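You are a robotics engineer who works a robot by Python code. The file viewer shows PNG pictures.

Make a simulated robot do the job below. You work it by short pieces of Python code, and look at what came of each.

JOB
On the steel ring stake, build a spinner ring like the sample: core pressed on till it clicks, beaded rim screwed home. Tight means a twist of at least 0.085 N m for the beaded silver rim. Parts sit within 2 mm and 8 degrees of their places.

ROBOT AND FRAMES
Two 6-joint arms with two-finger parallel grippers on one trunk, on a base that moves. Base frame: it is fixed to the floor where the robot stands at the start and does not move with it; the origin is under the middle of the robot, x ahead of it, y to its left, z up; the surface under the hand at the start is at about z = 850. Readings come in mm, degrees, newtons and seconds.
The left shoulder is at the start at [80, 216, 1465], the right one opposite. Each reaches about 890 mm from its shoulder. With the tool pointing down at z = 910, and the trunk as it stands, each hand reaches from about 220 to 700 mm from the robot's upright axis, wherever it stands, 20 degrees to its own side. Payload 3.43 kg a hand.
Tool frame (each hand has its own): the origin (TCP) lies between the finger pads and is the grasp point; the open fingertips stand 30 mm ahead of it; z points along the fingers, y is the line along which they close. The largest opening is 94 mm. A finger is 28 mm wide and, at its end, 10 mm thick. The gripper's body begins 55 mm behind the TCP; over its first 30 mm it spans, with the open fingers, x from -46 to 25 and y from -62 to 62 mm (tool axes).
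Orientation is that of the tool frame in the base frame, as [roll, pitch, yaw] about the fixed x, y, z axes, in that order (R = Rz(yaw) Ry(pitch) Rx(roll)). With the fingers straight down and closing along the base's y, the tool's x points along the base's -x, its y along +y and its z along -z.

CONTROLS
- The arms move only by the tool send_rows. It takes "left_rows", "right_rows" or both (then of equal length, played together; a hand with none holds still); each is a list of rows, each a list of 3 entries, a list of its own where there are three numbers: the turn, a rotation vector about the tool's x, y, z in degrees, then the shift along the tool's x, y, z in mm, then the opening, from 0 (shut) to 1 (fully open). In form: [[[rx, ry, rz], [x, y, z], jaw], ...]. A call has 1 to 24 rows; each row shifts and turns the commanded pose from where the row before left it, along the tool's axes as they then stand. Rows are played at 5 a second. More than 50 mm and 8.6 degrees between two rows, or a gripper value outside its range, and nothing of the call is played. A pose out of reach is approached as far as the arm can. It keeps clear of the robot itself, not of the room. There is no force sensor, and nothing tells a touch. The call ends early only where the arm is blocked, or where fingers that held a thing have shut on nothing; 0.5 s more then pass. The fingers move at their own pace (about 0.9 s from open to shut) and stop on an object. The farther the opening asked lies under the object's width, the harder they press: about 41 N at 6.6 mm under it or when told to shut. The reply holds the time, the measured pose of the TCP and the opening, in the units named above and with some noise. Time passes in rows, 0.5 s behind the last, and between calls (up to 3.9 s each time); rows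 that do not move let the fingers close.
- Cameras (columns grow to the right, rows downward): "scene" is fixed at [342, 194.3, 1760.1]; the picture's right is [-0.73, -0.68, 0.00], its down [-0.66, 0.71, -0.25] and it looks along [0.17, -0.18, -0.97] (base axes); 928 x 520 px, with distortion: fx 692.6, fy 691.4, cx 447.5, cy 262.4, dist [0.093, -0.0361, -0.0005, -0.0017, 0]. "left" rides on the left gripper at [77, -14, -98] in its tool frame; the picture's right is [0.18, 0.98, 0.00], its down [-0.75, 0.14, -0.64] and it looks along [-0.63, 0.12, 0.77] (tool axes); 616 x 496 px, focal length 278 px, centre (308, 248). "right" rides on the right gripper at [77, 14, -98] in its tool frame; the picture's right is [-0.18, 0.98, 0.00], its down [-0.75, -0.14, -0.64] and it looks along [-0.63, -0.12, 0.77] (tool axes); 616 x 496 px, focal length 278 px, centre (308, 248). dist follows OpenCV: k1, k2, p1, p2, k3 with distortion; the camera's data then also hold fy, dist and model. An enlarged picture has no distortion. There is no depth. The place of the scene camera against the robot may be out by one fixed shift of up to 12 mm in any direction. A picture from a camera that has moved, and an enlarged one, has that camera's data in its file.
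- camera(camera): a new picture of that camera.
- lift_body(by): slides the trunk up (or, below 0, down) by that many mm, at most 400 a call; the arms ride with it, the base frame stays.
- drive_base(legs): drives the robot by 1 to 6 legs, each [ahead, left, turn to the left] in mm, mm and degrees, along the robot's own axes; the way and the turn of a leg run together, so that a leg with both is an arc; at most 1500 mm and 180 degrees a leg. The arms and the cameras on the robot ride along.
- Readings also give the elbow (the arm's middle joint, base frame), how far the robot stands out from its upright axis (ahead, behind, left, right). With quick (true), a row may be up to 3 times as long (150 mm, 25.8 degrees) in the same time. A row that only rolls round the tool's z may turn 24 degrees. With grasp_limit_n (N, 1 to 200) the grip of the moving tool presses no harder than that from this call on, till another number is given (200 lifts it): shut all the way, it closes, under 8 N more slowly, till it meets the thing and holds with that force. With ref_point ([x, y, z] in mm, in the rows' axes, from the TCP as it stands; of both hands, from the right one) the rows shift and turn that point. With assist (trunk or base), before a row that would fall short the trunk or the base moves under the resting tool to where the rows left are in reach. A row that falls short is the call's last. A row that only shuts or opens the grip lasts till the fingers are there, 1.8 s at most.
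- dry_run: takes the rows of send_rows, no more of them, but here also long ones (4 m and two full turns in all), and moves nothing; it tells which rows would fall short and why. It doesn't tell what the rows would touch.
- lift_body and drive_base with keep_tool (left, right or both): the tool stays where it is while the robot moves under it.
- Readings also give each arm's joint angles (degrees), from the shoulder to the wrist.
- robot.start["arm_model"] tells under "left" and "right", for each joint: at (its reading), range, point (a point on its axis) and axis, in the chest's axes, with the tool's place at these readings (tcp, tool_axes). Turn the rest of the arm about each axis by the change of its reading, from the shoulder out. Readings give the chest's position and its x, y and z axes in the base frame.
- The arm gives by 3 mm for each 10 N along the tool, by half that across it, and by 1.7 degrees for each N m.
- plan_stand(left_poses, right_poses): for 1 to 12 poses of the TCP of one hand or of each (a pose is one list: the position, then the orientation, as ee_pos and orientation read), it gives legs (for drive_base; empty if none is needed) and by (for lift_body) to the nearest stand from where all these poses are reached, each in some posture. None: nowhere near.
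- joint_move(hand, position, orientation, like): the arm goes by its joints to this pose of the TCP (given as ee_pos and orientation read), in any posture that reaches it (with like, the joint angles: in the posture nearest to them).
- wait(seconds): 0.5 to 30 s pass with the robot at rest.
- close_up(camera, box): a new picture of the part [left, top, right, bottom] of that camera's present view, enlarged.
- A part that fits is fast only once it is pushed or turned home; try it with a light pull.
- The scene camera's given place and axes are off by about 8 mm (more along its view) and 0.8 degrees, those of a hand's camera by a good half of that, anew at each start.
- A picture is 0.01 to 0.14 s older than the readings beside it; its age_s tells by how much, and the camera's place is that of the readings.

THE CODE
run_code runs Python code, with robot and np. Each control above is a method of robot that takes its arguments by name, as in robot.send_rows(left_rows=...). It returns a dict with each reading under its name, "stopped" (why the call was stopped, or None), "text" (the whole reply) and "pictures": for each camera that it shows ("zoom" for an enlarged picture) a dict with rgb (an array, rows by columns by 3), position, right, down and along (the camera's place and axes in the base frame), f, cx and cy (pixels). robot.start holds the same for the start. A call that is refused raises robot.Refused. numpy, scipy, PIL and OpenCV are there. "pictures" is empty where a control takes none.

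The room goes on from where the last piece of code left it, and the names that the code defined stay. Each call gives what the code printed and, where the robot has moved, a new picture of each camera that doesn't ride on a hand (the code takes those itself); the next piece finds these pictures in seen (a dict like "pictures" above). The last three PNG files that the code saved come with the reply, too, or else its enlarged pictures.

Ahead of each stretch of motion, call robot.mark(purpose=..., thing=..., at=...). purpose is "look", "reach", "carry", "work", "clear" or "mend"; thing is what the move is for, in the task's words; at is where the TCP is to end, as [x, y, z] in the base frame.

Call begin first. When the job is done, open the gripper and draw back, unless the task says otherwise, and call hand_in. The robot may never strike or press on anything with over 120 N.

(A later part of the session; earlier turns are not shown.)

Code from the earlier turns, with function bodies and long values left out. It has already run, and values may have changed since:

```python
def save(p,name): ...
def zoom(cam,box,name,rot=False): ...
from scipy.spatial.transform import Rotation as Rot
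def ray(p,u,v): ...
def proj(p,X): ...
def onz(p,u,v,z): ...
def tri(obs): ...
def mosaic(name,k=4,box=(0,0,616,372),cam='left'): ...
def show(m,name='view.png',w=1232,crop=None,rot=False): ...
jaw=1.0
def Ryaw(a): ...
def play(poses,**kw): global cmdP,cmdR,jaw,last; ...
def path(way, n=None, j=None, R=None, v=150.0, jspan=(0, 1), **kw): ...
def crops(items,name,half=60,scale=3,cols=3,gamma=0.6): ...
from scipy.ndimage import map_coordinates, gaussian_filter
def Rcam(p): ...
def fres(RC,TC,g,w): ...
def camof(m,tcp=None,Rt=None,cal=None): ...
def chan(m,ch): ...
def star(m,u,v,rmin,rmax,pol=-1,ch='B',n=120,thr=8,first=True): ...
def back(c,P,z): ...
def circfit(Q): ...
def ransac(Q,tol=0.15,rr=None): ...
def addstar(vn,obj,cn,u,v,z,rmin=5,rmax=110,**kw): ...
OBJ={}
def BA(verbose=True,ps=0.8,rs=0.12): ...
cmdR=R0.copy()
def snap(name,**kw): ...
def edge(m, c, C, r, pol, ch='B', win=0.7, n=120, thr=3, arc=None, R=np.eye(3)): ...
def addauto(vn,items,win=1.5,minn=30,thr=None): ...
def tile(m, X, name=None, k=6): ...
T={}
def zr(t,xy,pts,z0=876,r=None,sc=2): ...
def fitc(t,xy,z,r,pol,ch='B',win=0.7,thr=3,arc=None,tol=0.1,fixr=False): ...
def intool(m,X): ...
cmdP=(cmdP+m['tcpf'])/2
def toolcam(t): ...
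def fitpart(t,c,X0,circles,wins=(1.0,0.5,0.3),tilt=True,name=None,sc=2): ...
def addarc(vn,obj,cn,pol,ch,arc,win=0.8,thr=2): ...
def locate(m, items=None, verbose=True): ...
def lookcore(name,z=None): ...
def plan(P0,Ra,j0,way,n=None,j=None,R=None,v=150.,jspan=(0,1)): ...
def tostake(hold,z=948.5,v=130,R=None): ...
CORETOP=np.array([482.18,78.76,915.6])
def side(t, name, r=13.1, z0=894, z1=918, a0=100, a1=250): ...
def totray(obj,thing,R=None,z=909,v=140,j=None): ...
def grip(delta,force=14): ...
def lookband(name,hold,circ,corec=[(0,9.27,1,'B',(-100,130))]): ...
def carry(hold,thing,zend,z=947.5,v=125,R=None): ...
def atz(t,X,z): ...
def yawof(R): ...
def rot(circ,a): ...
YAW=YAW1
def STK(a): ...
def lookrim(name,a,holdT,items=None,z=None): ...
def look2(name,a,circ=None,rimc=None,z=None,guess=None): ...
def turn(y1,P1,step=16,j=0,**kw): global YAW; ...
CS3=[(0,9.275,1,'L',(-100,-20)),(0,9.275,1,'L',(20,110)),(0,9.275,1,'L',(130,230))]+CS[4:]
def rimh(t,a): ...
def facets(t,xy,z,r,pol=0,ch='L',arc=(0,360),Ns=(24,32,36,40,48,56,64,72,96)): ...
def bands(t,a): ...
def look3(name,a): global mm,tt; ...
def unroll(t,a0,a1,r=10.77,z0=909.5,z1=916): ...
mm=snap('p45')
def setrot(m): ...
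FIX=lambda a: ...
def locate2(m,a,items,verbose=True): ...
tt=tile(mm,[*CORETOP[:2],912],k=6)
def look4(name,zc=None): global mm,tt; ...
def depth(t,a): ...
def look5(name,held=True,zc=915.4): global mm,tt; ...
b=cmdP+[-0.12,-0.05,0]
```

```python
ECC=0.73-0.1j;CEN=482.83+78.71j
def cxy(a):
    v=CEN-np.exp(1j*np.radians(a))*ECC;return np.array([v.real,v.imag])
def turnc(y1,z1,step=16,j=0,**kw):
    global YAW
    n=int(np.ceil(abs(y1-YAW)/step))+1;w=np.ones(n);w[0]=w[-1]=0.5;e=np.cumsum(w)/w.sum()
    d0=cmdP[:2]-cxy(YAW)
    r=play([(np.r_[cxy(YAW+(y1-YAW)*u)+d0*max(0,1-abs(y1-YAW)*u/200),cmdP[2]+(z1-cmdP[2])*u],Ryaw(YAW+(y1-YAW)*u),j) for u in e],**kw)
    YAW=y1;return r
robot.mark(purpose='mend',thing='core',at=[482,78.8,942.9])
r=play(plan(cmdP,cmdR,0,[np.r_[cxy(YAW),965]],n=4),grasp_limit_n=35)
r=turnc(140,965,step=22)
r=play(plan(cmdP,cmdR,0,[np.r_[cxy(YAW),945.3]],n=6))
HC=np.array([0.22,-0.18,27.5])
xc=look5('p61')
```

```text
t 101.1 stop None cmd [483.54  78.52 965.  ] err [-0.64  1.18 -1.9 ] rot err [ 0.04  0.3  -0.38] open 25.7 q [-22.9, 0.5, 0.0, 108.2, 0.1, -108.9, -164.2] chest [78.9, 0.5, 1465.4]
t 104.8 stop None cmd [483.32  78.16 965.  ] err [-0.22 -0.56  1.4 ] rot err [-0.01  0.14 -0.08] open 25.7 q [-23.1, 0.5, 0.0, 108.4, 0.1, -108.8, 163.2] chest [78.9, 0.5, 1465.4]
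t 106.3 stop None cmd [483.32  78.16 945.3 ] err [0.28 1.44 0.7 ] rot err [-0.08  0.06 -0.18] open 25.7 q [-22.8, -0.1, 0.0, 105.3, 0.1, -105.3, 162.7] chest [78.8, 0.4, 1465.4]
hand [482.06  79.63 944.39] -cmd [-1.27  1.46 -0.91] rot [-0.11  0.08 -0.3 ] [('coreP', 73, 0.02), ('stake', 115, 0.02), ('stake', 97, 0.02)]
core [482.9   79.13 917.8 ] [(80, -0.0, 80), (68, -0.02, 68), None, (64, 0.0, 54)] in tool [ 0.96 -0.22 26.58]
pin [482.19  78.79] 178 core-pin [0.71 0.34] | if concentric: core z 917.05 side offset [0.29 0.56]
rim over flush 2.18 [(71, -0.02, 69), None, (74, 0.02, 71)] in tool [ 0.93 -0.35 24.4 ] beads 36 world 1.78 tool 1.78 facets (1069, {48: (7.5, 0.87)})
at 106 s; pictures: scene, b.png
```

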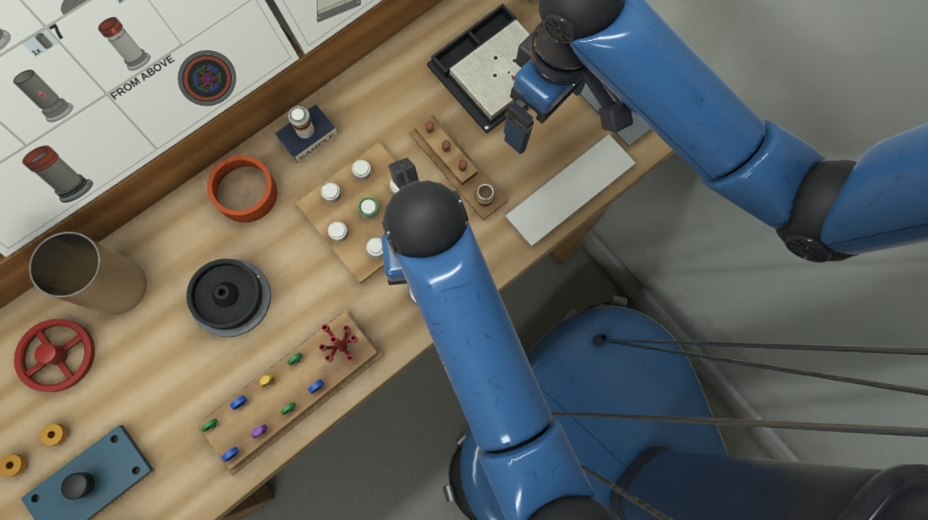

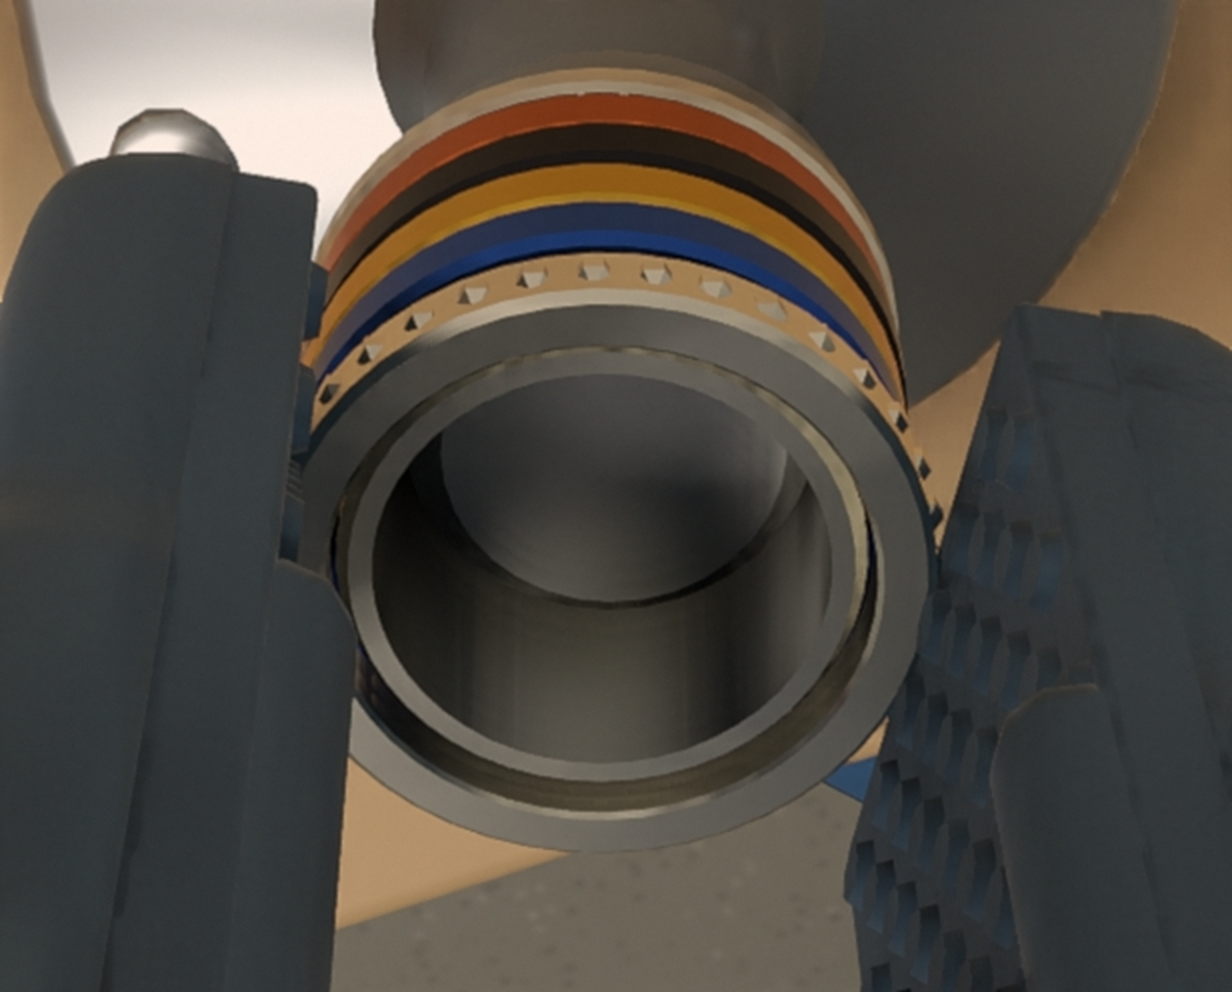

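```python
def fitall(t,a,X0,name=None):
    c=camof(t);CC=rot([(0,9.275,0,'L',(-100,-20)),(0,9.275,0,'L',(-20,20)),(0,9.275,0,'L',(20,110)),(0,9.275,0,'L',(130,230))]+CS3[4:],a)
    xc,info=fitpart(t,c,X0,CC,tilt=True,wins=(0.6,0.4,0.3,0.2),name=name)
    Rp=Rot.from_rotvec([xc[3],xc[4],0],degrees=True).as_matrix();best=None
    RIM3=[(0,13.11,0,'L',(100,215)),(0,11.29,0,'L',(-45,90)),(-0.4,13.5,1,'RB',(110,215))]
    for h in np.arange(-0.5,2.6,0.3):
        xr,i2=fitpart(t,c,xc[:3]+Rp@[0,0,h],rot(RIM3,a),tilt=True,wins=(0.3,0.2));sc=sum(i[2] for i in i2 if i and abs(i[1])<0.06)
        if best is None or sc>best[0]: best=(sc,xr,i2)
    xr=best[1];o=c['position'];dv=xr[:3]-o;s,h=np.linalg.lstsq(np.c_[dv,-Rp[:,2]],xc[:3]-o,rcond=None)[0]
    print('core',xc,info,'in tool',intool(t,xc[:3]),'bottom',xc[:3]+Rp@[0,0,-18.4],'\n rim tilt',xr[3:],best[2],'over flush',round(h,2))
    return xc
for k,a_ in(('p58',140),('p59',37),('p60',-187),('p61',140)):
    t=T[k];print(k);xc=fitall(t,a_,t['tcpf']+t['Rtf']@np.array([0.22,-0.18,27.8]),name='a.png')
```

```text
p58
core [482.26  78.69 915.52   0.02   0.12] [(80, -0.0, 80), (80, -0.0, 80), (80, 0.0, 80), (80, 0.0, 80), (78, 0.0, 65)] in tool [ 0.22 -0.22 28.11] bottom [482.22  78.69 897.12] 
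 rim tilt [0.06 0.23] [(79, -0.02, 79), (65, 0.0, 64), (79, 0.02, 76)] over flush 2.0
p59
core [482.09  78.79 915.22   0.02  -0.09] [(80, 0.0, 80), (80, 0.0, 80), (80, -0.0, 80), (76, 0.0, 76), (72, -0.0, 66)] in tool [ 0.23 -0.18 27.84] bottom [482.12  78.8  896.82] 
 rim tilt [0.06 0.13] [(72, -0.0, 71), (72, 0.0, 70), (77, 0.0, 77)] over flush 1.8
p60
core [481.46  78.82 915.6   -0.19  -0.84] [(80, -0.0, 80), (68, -0.0, 68), (47, -0.02, 47), (74, -0.0, 73), (79, 0.0, 69)] in tool [ 0.53 -0.2  26.95] bottom [481.73  78.76 897.2 ] 
 rim tilt [-0.31 -0.71] [(76, -0.02, 76), (71, 0.0, 70), (78, 0.02, 76)] over flush 1.38
p61
core [482.5   79.39 917.35  -1.19  -1.  ] [(80, -0.0, 80), (80, -0.0, 80), (67, -0.0, 67), (74, 0.0, 73), (76, -0.0, 66)] in tool [ 0.49 -0.16 27.04] bottom [482.82  79.   898.96] 
 rim tilt [-1.18 -0.89] [(79, -0.01, 79), (69, 0.0, 69), (78, 0.02, 76)] over flush 1.36
at 106 s; pictures: a.png
```

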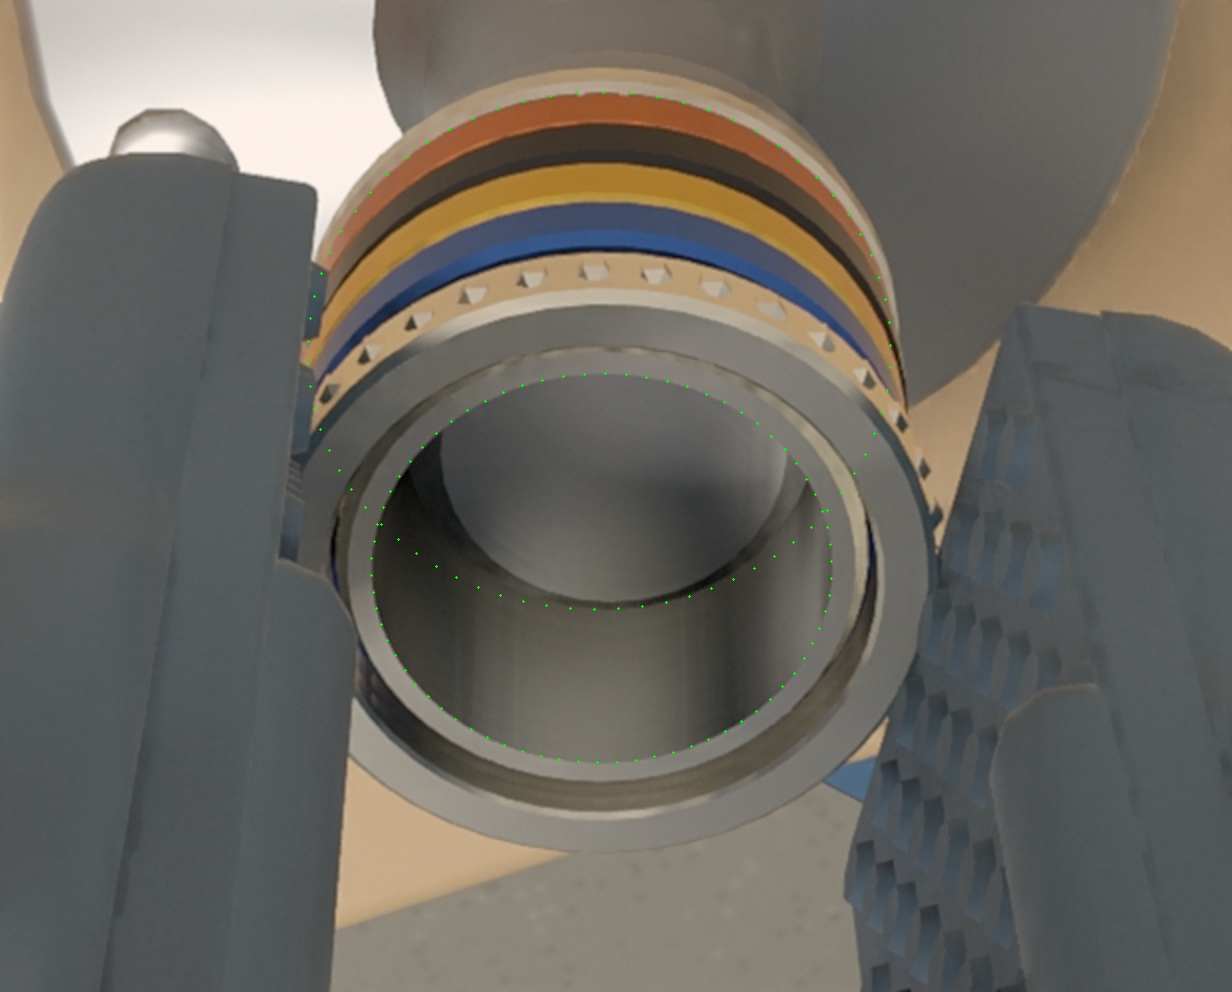

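```python
def look6(name):
    global mm,tt
    a=YAW;mm=snap(name);locate2(mm,a,FIX(a)[:-1]+[('stake','sfl',1,'L',(a+170,a+270),2),('stake','sfl',1,'L',(a+100,a+170),1.5)])
    tt=tile(mm,[*CORETOP[:2],911],'b.png');T[name]=tt;c=camof(tt)
    xc=fitall(tt,a,mm['tcpf']+mm['Rtf']@HC if HC is not None else np.r_[OBJ['coreS'],915.4])
    pin=fitc(tt,OBJ['stake'],907.51,7.38,-1,ch='L',arc=(-90+a,100+a),thr=1.5)
    o=c['position'];dv=(xc[:3]-o);hd=dv[:2]/np.linalg.norm(dv[:2]);s=((pin[0]-o[:2])@hd)/np.linalg.norm(dv[:2]);X=o+s*dv
    print('pin',pin[0],pin[2],'core-pin',xc[:2]-pin[0],'| if concentric: core z',round(X[2],2),'side offset',X[:2]-pin[0],'facets',facets(tt,xc[:2],xc[2],9.275,Ns=(48,)))
    return xc
def beads(t,a,X):
    c=camof(t);A=np.radians(np.arange(a+140,a+240,0.1));g=chan(t,'RB');v=0
    for dz in(-1.5,-1.7,-1.9):
        uv=proj(c,np.asarray(X)+np.c_[13.6*np.cos(A),13.6*np.sin(A),dz+0*A]);v=v-map_coordinates(g,[uv[:,1],uv[:,0]],order=1)
    v=(v-v.mean())*np.hanning(len(A));ph=np.degrees(np.angle((v*np.exp(36j*A)).mean()))/36
    print('beads world',round(ph%10,2),'tool',round((ph-a)%10,2))
HC=np.array([0.49,-0.16,27.04])
r=play([(cmdP+[-0.3,-0.3,-0.9],cmdR,0)])
xc=look6('p62')
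```

```text
t 106.7 stop None cmd [483.02  77.86 944.4 ] err [-0.32  1.04 -0.1 ] rot err [-0.08  0.06 -0.18] open 25.7 q [-22.9, -0.1, 0.0, 105.3, 0.1, -105.2, 162.9] chest [78.8, 0.5, 1465.4]
hand [481.55  79.05 943.92] -cmd [-1.47  1.18 -0.48] rot [-0.11  0.05 -0.31] [('coreP', 70, 0.02), ('stake', 114, 0.02), ('stake', 101, 0.02)]
core [482.    78.82 916.87  -1.19  -1.03] [(80, 0.0, 80), (80, -0.0, 80), (80, 0.0, 80), (80, -0.0, 80), (78, 0.0, 70)] in tool [ 0.48 -0.17 27.05] bottom [482.33  78.43 898.47] 
 rim tilt [-1.2  -0.91] [(79, -0.02, 79), (67, -0.0, 67), (78, 0.02, 75)] over flush 1.37
pin [482.19  78.82] 169 core-pin [-0.19 -0.  ] | if concentric: core z 917.14 side offset [-0.04 -0.08] facets (1325, {48: (7.0, 0.73)})
at 107 s; pictures: scene, b.png
```

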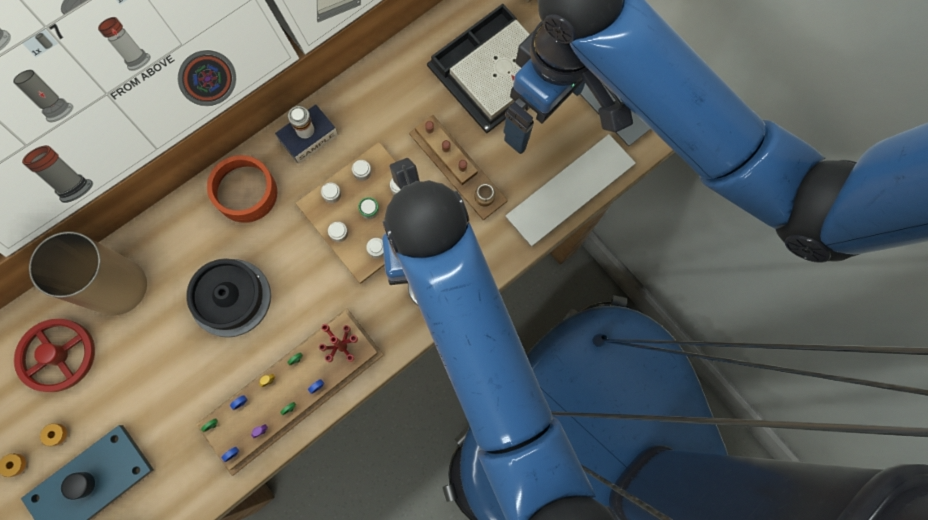

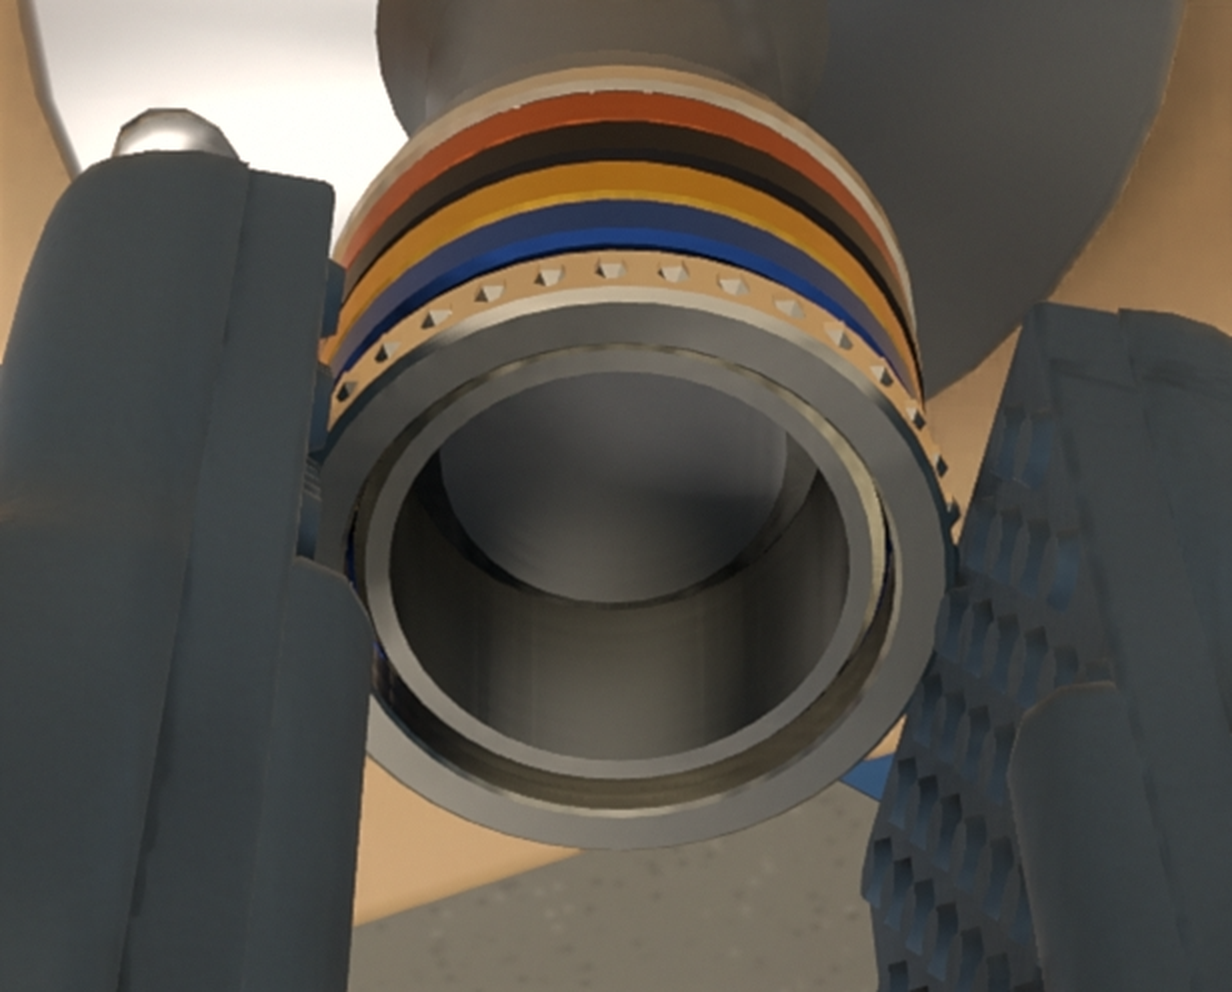

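```python
b=cmdP+[0.05,0.1,0]
r=play([(np.r_[b[:2],z],cmdR,0) for z in (943.2,941.8,940.8)])
xc=look6('p63')
r=play([(np.r_[b[:2],z],cmdR,0) for z in (939,937.2,936.2)])
xc=look6('p64')
```

```text
t 107.5 stop None cmd [483.07  77.96 940.8 ] err [0.63 0.54 2.1 ] rot err [ 0.   -0.   -0.18] open 25.7 q [-22.9, 0.0, 0.0, 104.9, 0.1, -104.8, 162.9] chest [78.3, 0.3, 1465.5]
hand [481.83  78.49 942.39] -cmd [-1.24  0.53  1.59] rot [ 0.01  0.02 -0.3 ] [('coreP', 79, 0.02), ('stake', 114, 0.02), ('stake', 97, 0.02)]
core [482.36  78.34 915.41  -0.08   0.07] [(80, -0.0, 80), (80, 0.0, 80), (80, -0.02, 80), (80, -0.0, 80), (78, 0.01, 72)] in tool [ 0.51 -0.23 26.98] bottom [482.34  78.31 897.01] 
 rim tilt [-0.08  0.1 ] [(79, -0.02, 79), (64, 0.0, 64), (78, 0.02, 75)] over flush 1.37
pin [482.18  78.75] 180 core-pin [ 0.18 -0.41] | if concentric: core z 914.84 side offset [-0.13 -0.25] facets (1240, {48: (7.1, 0.98)})
t 108.3 stop None cmd [483.07  77.96 936.2 ] err [0.53 0.44 6.6 ] rot err [ 0.09 -0.2  -0.18] open 25.7 q [-23.0, 0.0, 0.0, 104.7, -0.1, -104.6, 163.0] chest [76.0, -0.6, 1465.9]
hand [481.76  78.4  942.29] -cmd [-1.32  0.44  6.09] rot [ 0.08 -0.2  -0.25] [('coreP', 80, 0.02), ('stake', 114, 0.02), ('stake', 100, 0.02)]
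core [482.36  78.26 915.39   0.06   0.09] [(80, -0.0, 80), (80, 0.0, 80), (77, -0.02, 75), (80, -0.0, 80), (78, 0.0, 69)] in tool [ 0.5  -0.19 26.91] bottom [482.34  78.28 896.99] 
 rim tilt [0.1  0.12] [(79, -0.02, 79), (66, 0.0, 65), (78, 0.02, 76)] over flush 1.32
pin [482.17  78.73] 180 core-pin [ 0.19 -0.46] | if concentric: core z 914.76 side offset [-0.15 -0.28] facets (1089, {48: (7.8, 0.81)})
at 108 s; pictures: scene, b.png
```

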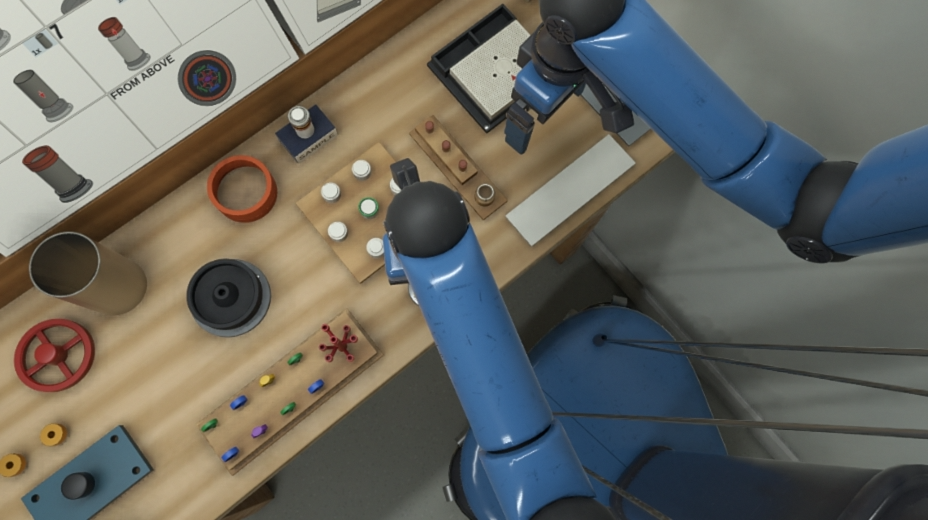

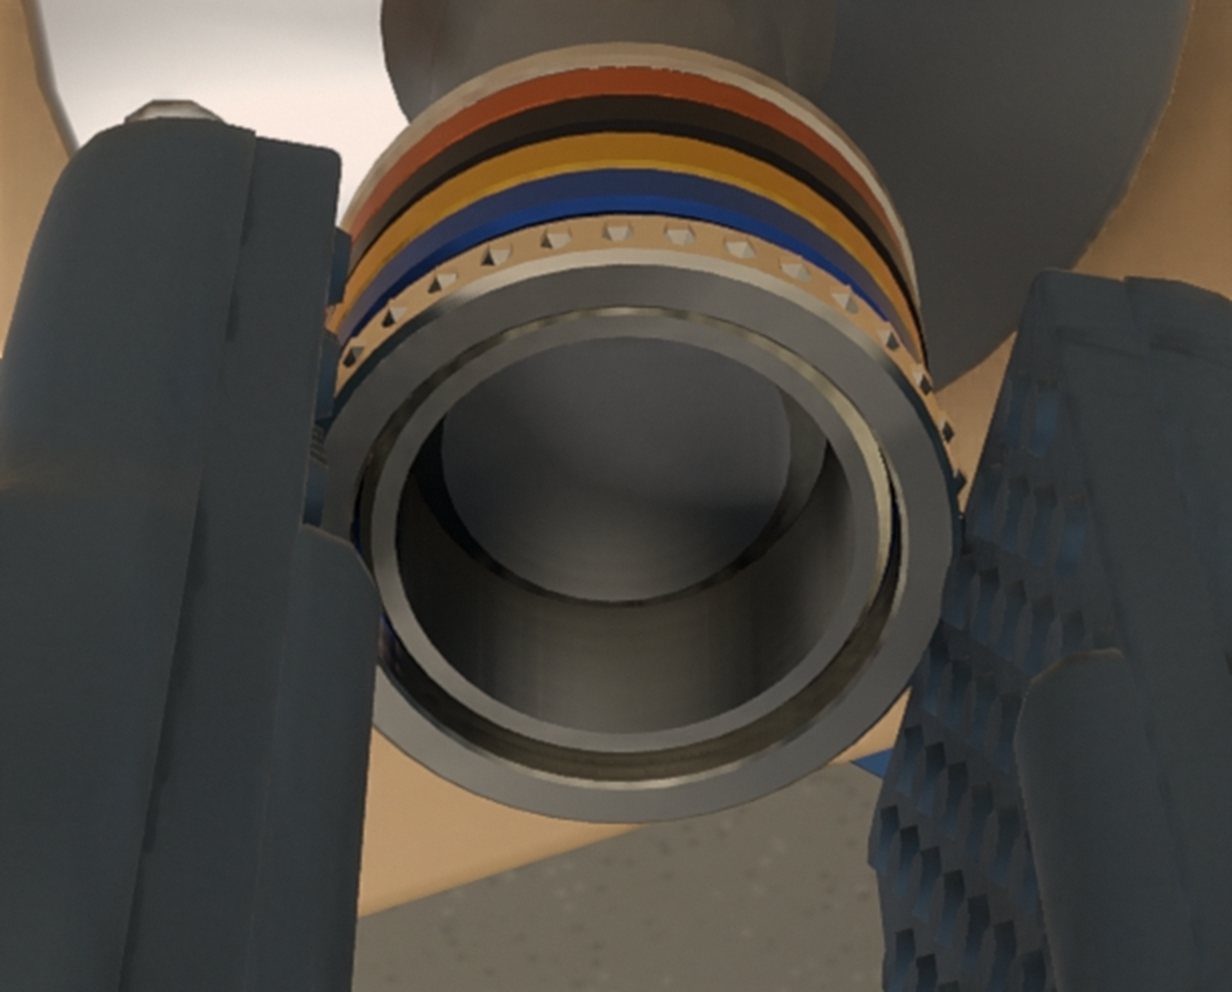

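```python
r=play([(cmdP+[-0.05,0.15,-1.2],cmdR,0),(cmdP+[-0.1,0.3,-2.4],cmdR,0)],grasp_limit_n=200)
HC=np.array([0.5,-0.19,26.9])
xc=look6('p65')
```

```text
t 109.0 stop None cmd [482.97  78.26 933.8 ] err [ 0.43 -0.36  7.6 ] rot err [ 0.05 -0.56 -0.08] open 25.6 q [-23.0, -0.2, 0.0, 104.8, -0.2, -104.2, 163.0] chest [75.7, -1.1, 1465.8]
hand [481.66  78.46 941.55] -cmd [-1.31  0.2   7.75] rot [ 0.02 -0.56 -0.24] [('coreP', 83, 0.02), ('stake', 115, 0.02), ('stake', 99, 0.0)]
core [482.4   78.33 915.38  -0.07   0.16] [(80, -0.0, 80), (80, 0.0, 80), (80, -0.02, 79), (80, 0.0, 80), (78, 0.0, 70)] in tool [ 0.46 -0.21 26.18] bottom [482.35  78.31 896.98] 
 rim tilt [0.  0.3] [(78, -0.02, 78), (62, 0.0, 62), (79, 0.02, 79)] over flush 1.3
pin [482.2   78.78] 180 core-pin [ 0.2  -0.45] | if concentric: core z 914.74 side offset [-0.14 -0.26] facets (1219, {48: (7.2, 0.66)})
at 109 s; pictures: scene, b.png
```

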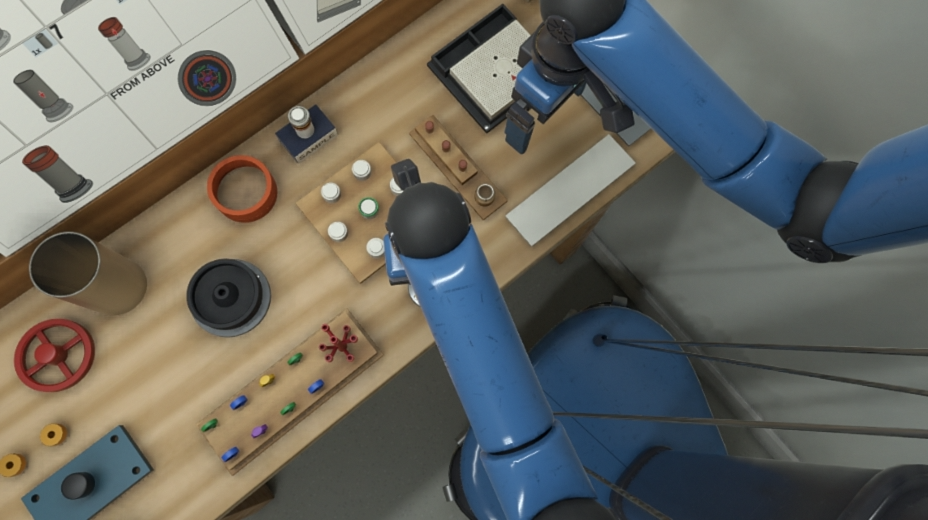

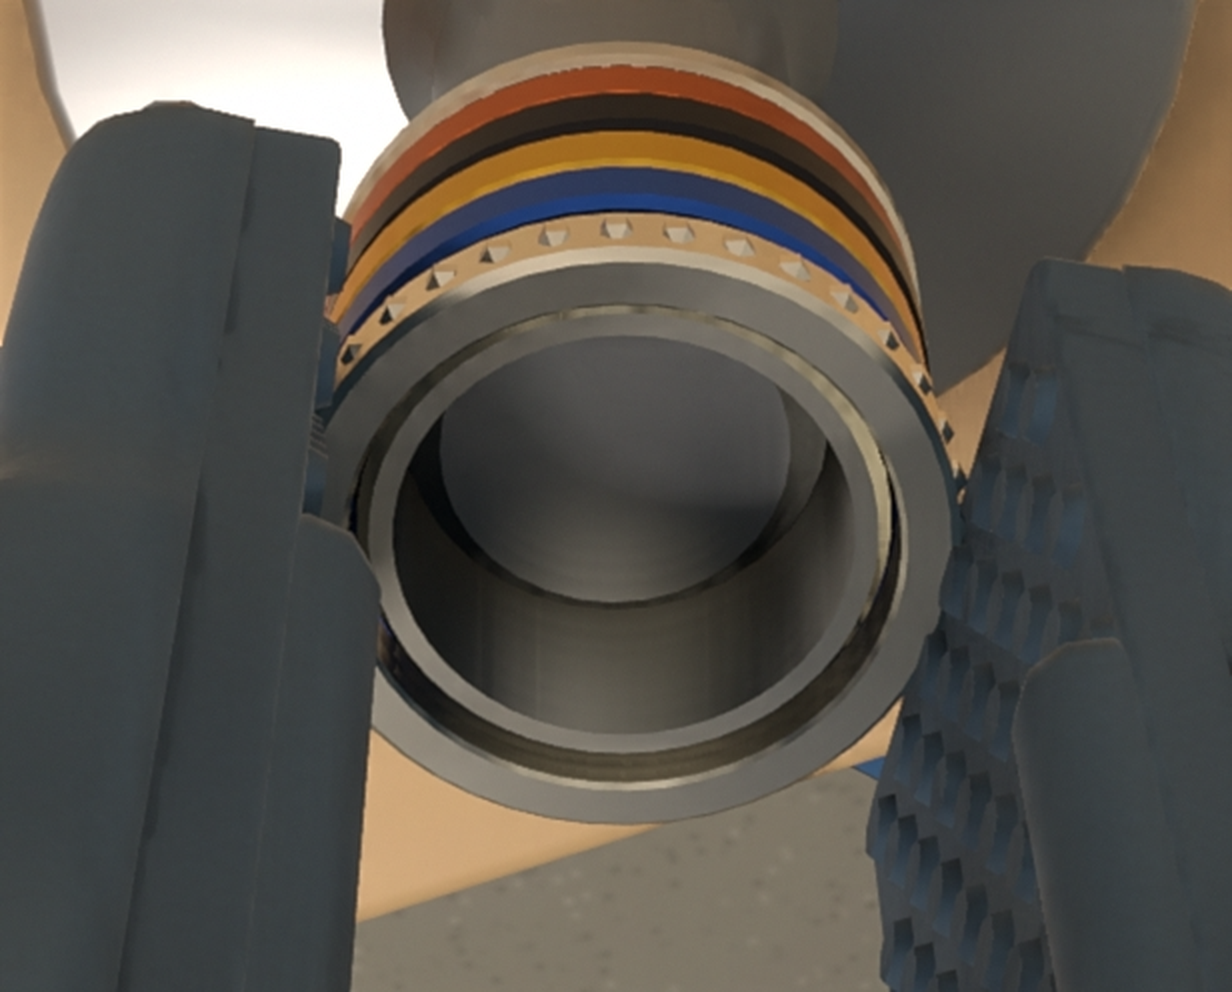

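```python
ECC=0.47-0.1j
robot.mark(purpose='work',thing='beaded silver rim',at=[481.5,78.8,940.9])
r=play([(np.r_[cxy(YAW),z],cmdR,0) for z in (936.5,939.5,940.8)])
r=turnc(-187,940.1,step=16,grasp_limit_n=14)
HC=np.array([0.46,-0.19,25.5])
xc=look6('p66')
```

```text
t 109.8 stop None cmd [483.13  78.33 940.8 ] err [ 0.57 -0.43  0.7 ] rot err [ 0.03 -0.28 -0.28] open 25.6 q [-23.0, -0.2, 0.0, 105.0, -0.1, -104.6, 163.0] chest [79.2, -0.9, 1465.0]
t 114.6 stop None cmd [483.28  78.55 940.1 ] err [-1.88 -0.25  1.1 ] rot err [ 0.11  0.09 -0.38] open 26.1 q [-23.0, -0.1, 0.0, 104.7, -0.1, -104.6, -164.2] chest [78.8, -0.5, 1465.2]
hand [481.52  78.18 940.98] -cmd [-1.76 -0.37  0.88] rot [ 0.12  0.   -0.17] [('rimP', 53, 0.02), ('stake', 115, 0.02), ('stake', 116, 0.02)]
core [482.05  78.39 915.47  -0.15   0.15] [(78, 0.0, 78), (70, -0.0, 70), (64, -0.02, 62), (68, -0.0, 67), (78, 0.0, 70)] in tool [ 0.51 -0.22 25.51] bottom [482.    78.34 897.07] 
 rim tilt [ 0.12 -0.21] [(71, -0.03, 58), (80, -0.0, 80), (77, 0.02, 76)] over flush 0.44
pin [482.21  78.73] 166 core-pin [-0.16 -0.34] | if concentric: core z 915.78 side offset [ 0.03 -0.32] facets (544, {48: (4.7, 6.03)})
at 115 s; pictures: scene, b.png
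```

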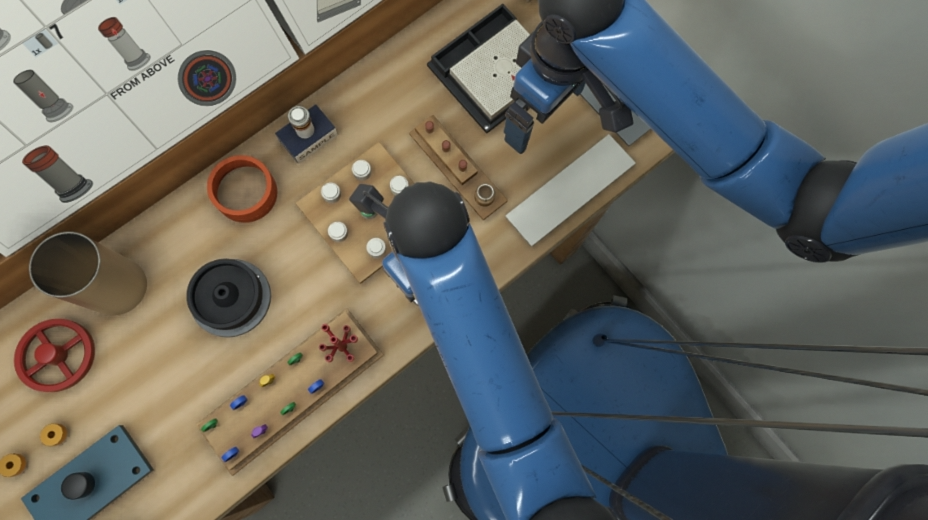

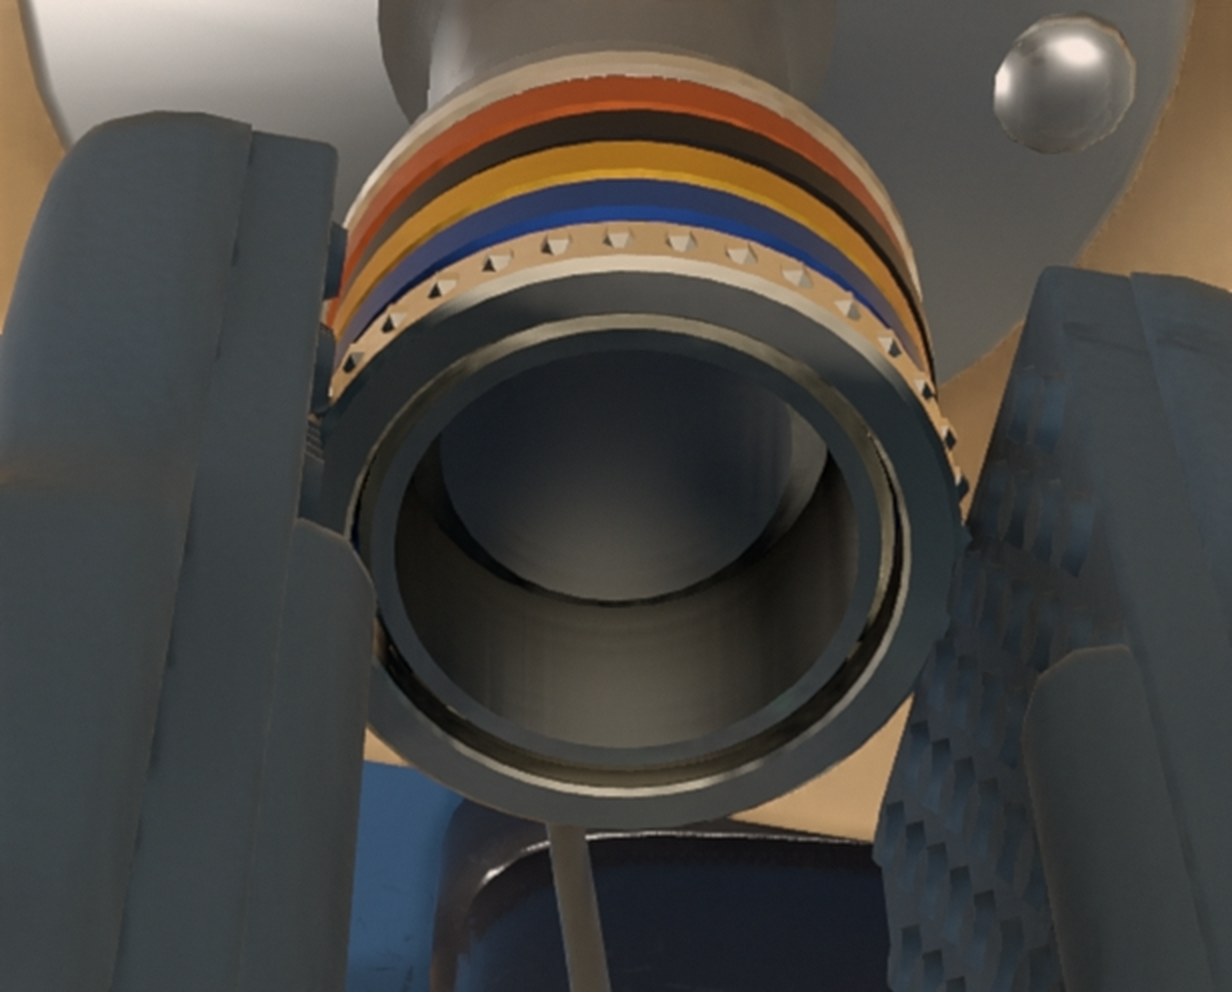

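```python
robot.mark(purpose='mend',thing='core',at=[481.7,78.9,941])
r=play([(cmdP+[0.1,0.2,1.5],cmdR,0)]+plan(cmdP+[0.1,0.2,1.5],cmdR,0,[np.r_[cmdP[:2]+[0.1,0.2],962]],n=4),grasp_limit_n=40)
r=turnc(144,962,step=22)
r=play(plan(cmdP,cmdR,0,[np.r_[cxy(YAW),954.5]],n=3))
HC=np.array([0.5,-0.19,25.5])
mm=snap('p67');a=YAW;locate2(mm,a,FIX(a)[:-1]+[('stake','sfl',1,'L',(a+170,a+270),2),('stake','sfl',1,'L',(a+100,a+170),1.5)])
tt=tile(mm,[*CORETOP[:2],920],'b.png');xc=fitall(tt,a,mm['tcpf']+mm['Rtf']@HC)
```

```text
t 115.8 stop None cmd [483.38  78.75 962.  ] err [-0.38 -1.55  2.2 ] rot err [ 0.11  0.09 -0.38] open 25.7 q [-23.1, 0.4, 0.0, 108.1, -0.1, -108.6, -164.1] chest [79.4, -0.5, 1465.2]
t 119.6 stop None cmd [483.15  78.35 962.  ] err [-0.75  0.75  0.3 ] rot err [-0.02  0.14 -0.28] open 25.7 q [-22.8, 0.5, 0.0, 107.9, 0.1, -108.6, 166.8] chest [79.3, -0.5, 1465.2]
t 120.6 stop None cmd [483.15  78.35 954.5 ] err [0.25 1.25 1.1 ] rot err [-0.08  0.06 -0.48] open 25.7 q [-22.9, 0.2, 0.0, 106.8, 0.1, -107.2, 166.6] chest [79.3, -0.4, 1465.2]
hand [481.56  79.12 954.41] -cmd [-1.59  0.77 -0.09] rot [-0.02  0.17 -0.5 ] [('coreP', 57, 0.02), ('stake', 114, 0.02), ('stake', 111, 0.02)]
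core [482.03  79.   928.87  -0.38   0.49] [(73, -0.0, 73), (80, -0.0, 80), (75, 0.02, 75), (70, -0.0, 66), (80, 0.0, 77)] in tool [ 0.5  -0.23 25.54] bottom [481.87  78.87 910.47] 
 rim tilt [-0.33 -0.2 ] [(76, -0.02, 66), (80, -0.01, 79), (78, 0.02, 78)] over flush 0.47
at 121 s; pictures: scene, b.png
```

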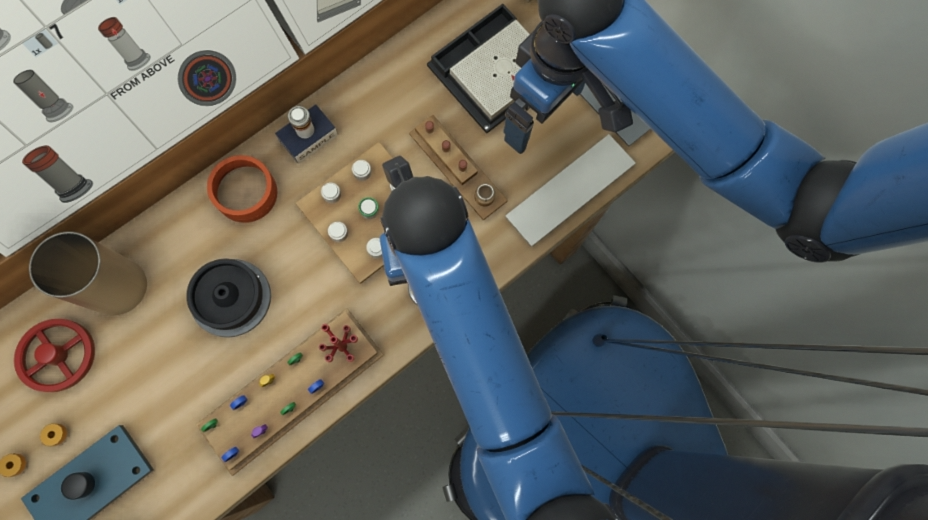

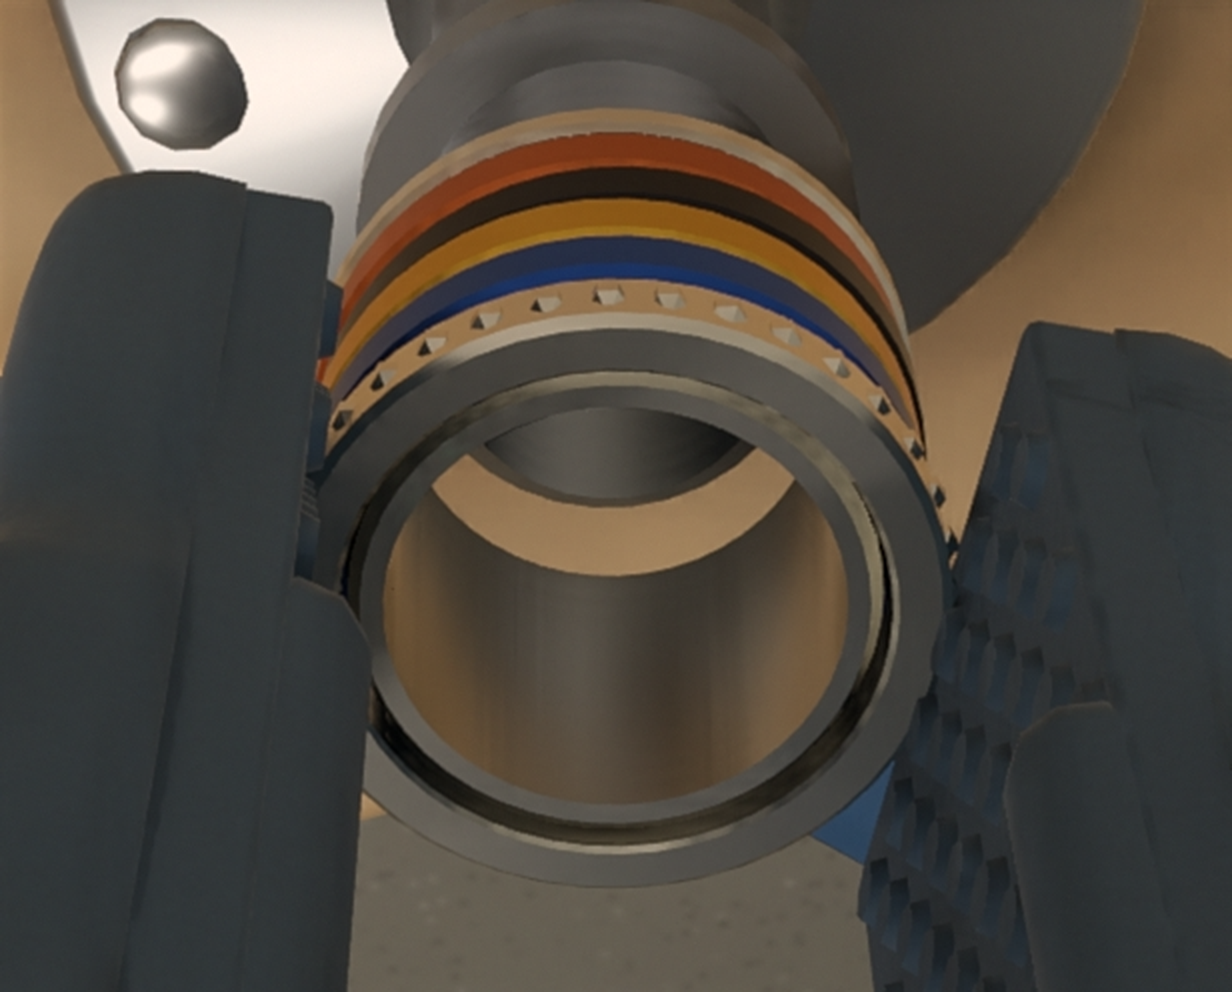

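```python
r=play(plan(cmdP,cmdR,0,[cmdP+[0.05,-0.05,-11.8]],n=5))
xc=look6('p68')
```

```text
t 121.8 stop None cmd [483.2  78.3 942.7] err [-0.4  0.6  1.8] rot err [-0.08  0.06 -0.48] open 25.7 q [-22.9, 0.0, 0.0, 105.1, 0.1, -105.3, 166.7] chest [79.4, -0.5, 1465.2]
hand [481.41  78.86 943.69] -cmd [-1.8   0.56  0.99] rot [-0.08  0.12 -0.52] [('coreP', 53, 0.02), ('stake', 115, 0.02), ('stake', 101, 0.02)]
core [481.85  78.72 918.09  -0.38   0.34] [(80, -0.0, 80), (74, -0.0, 74), (80, -0.0, 80), (80, -0.0, 80), (79, 0.0, 75)] in tool [ 0.46 -0.21 25.6 ] bottom [481.74  78.6  899.69] 
 rim tilt [-0.45 -0.33] [(80, -0.02, 71), (80, -0.0, 74), (78, 0.02, 78)] over flush 0.46
pin [482.13  78.83] 168 core-pin [-0.28 -0.11] | if concentric: core z 918.43 side offset [-0.09 -0.2 ] facets (1201, {48: (7.4, 6.72)})
at 122 s; pictures: scene, b.png
```

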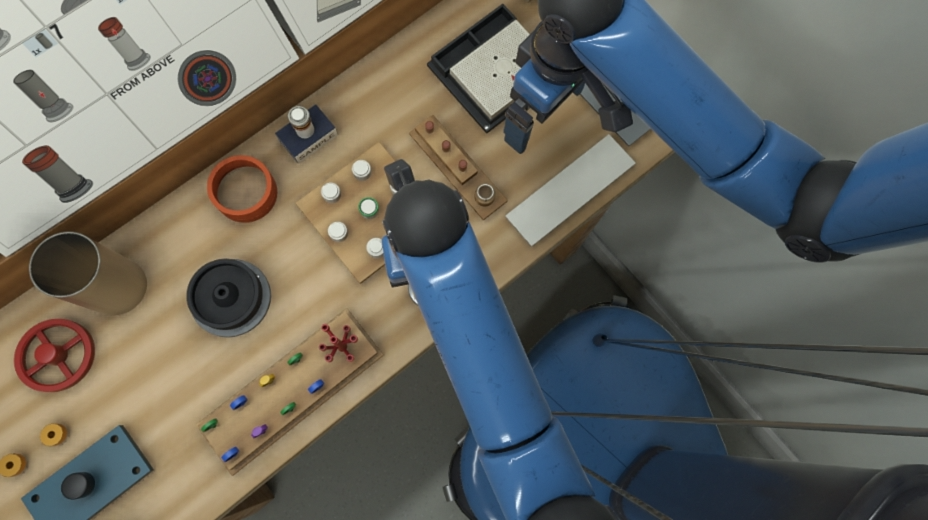

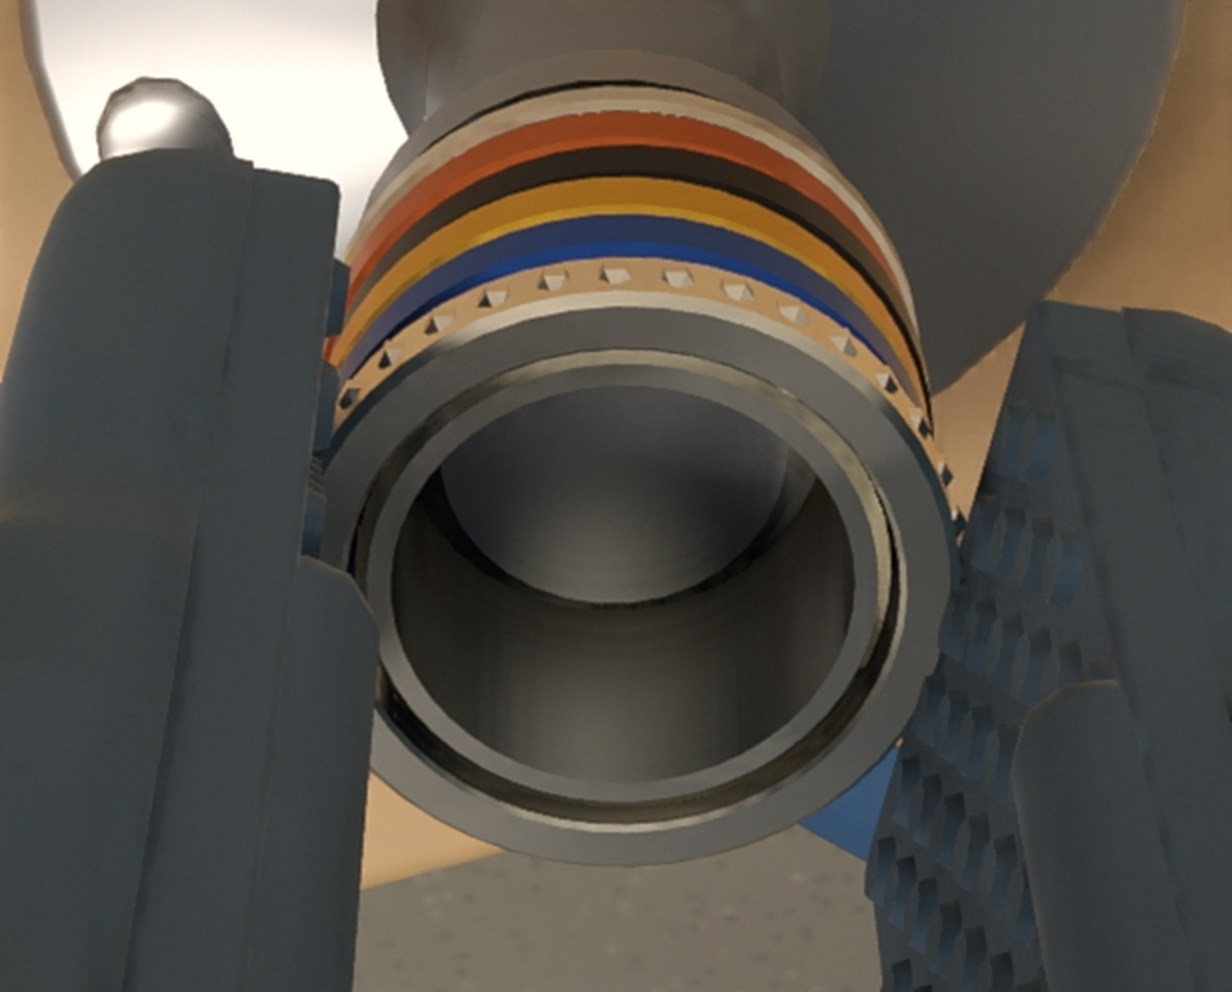

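```python
print(cmdP,jaw,YAW,HC,ECC,CEN)
look6('b0')
```

```text
[483.2  78.3 942.7] 0.0 144 [ 0.5  -0.19 25.5 ] (0.47-0.1j) (482.83+78.71j)
hand [481.41  78.87 943.68] -cmd [-1.79  0.56  0.98] rot [-0.08  0.13 -0.53] [('coreP', 55, 0.02), ('stake', 115, 0.02), ('stake', 102, 0.02)]
core [481.85  78.73 918.07  -0.38   0.34] [(80, -0.0, 80), (77, 0.0, 77), (80, -0.0, 80), (80, -0.0, 80), (78, -0.0, 75)] in tool [ 0.46 -0.21 25.6 ] bottom [481.74  78.61 899.67] 
 rim tilt [-0.48 -0.38] [(80, -0.02, 71), (77, -0.0, 69), (78, 0.02, 78)] over flush 0.47
pin [482.14  78.83] 168 core-pin [-0.29 -0.11] | if concentric: core z 918.43 side offset [-0.09 -0.2 ] facets (1149, {48: (7.4, 6.76)})
at 122 s; pictures: b.png
```

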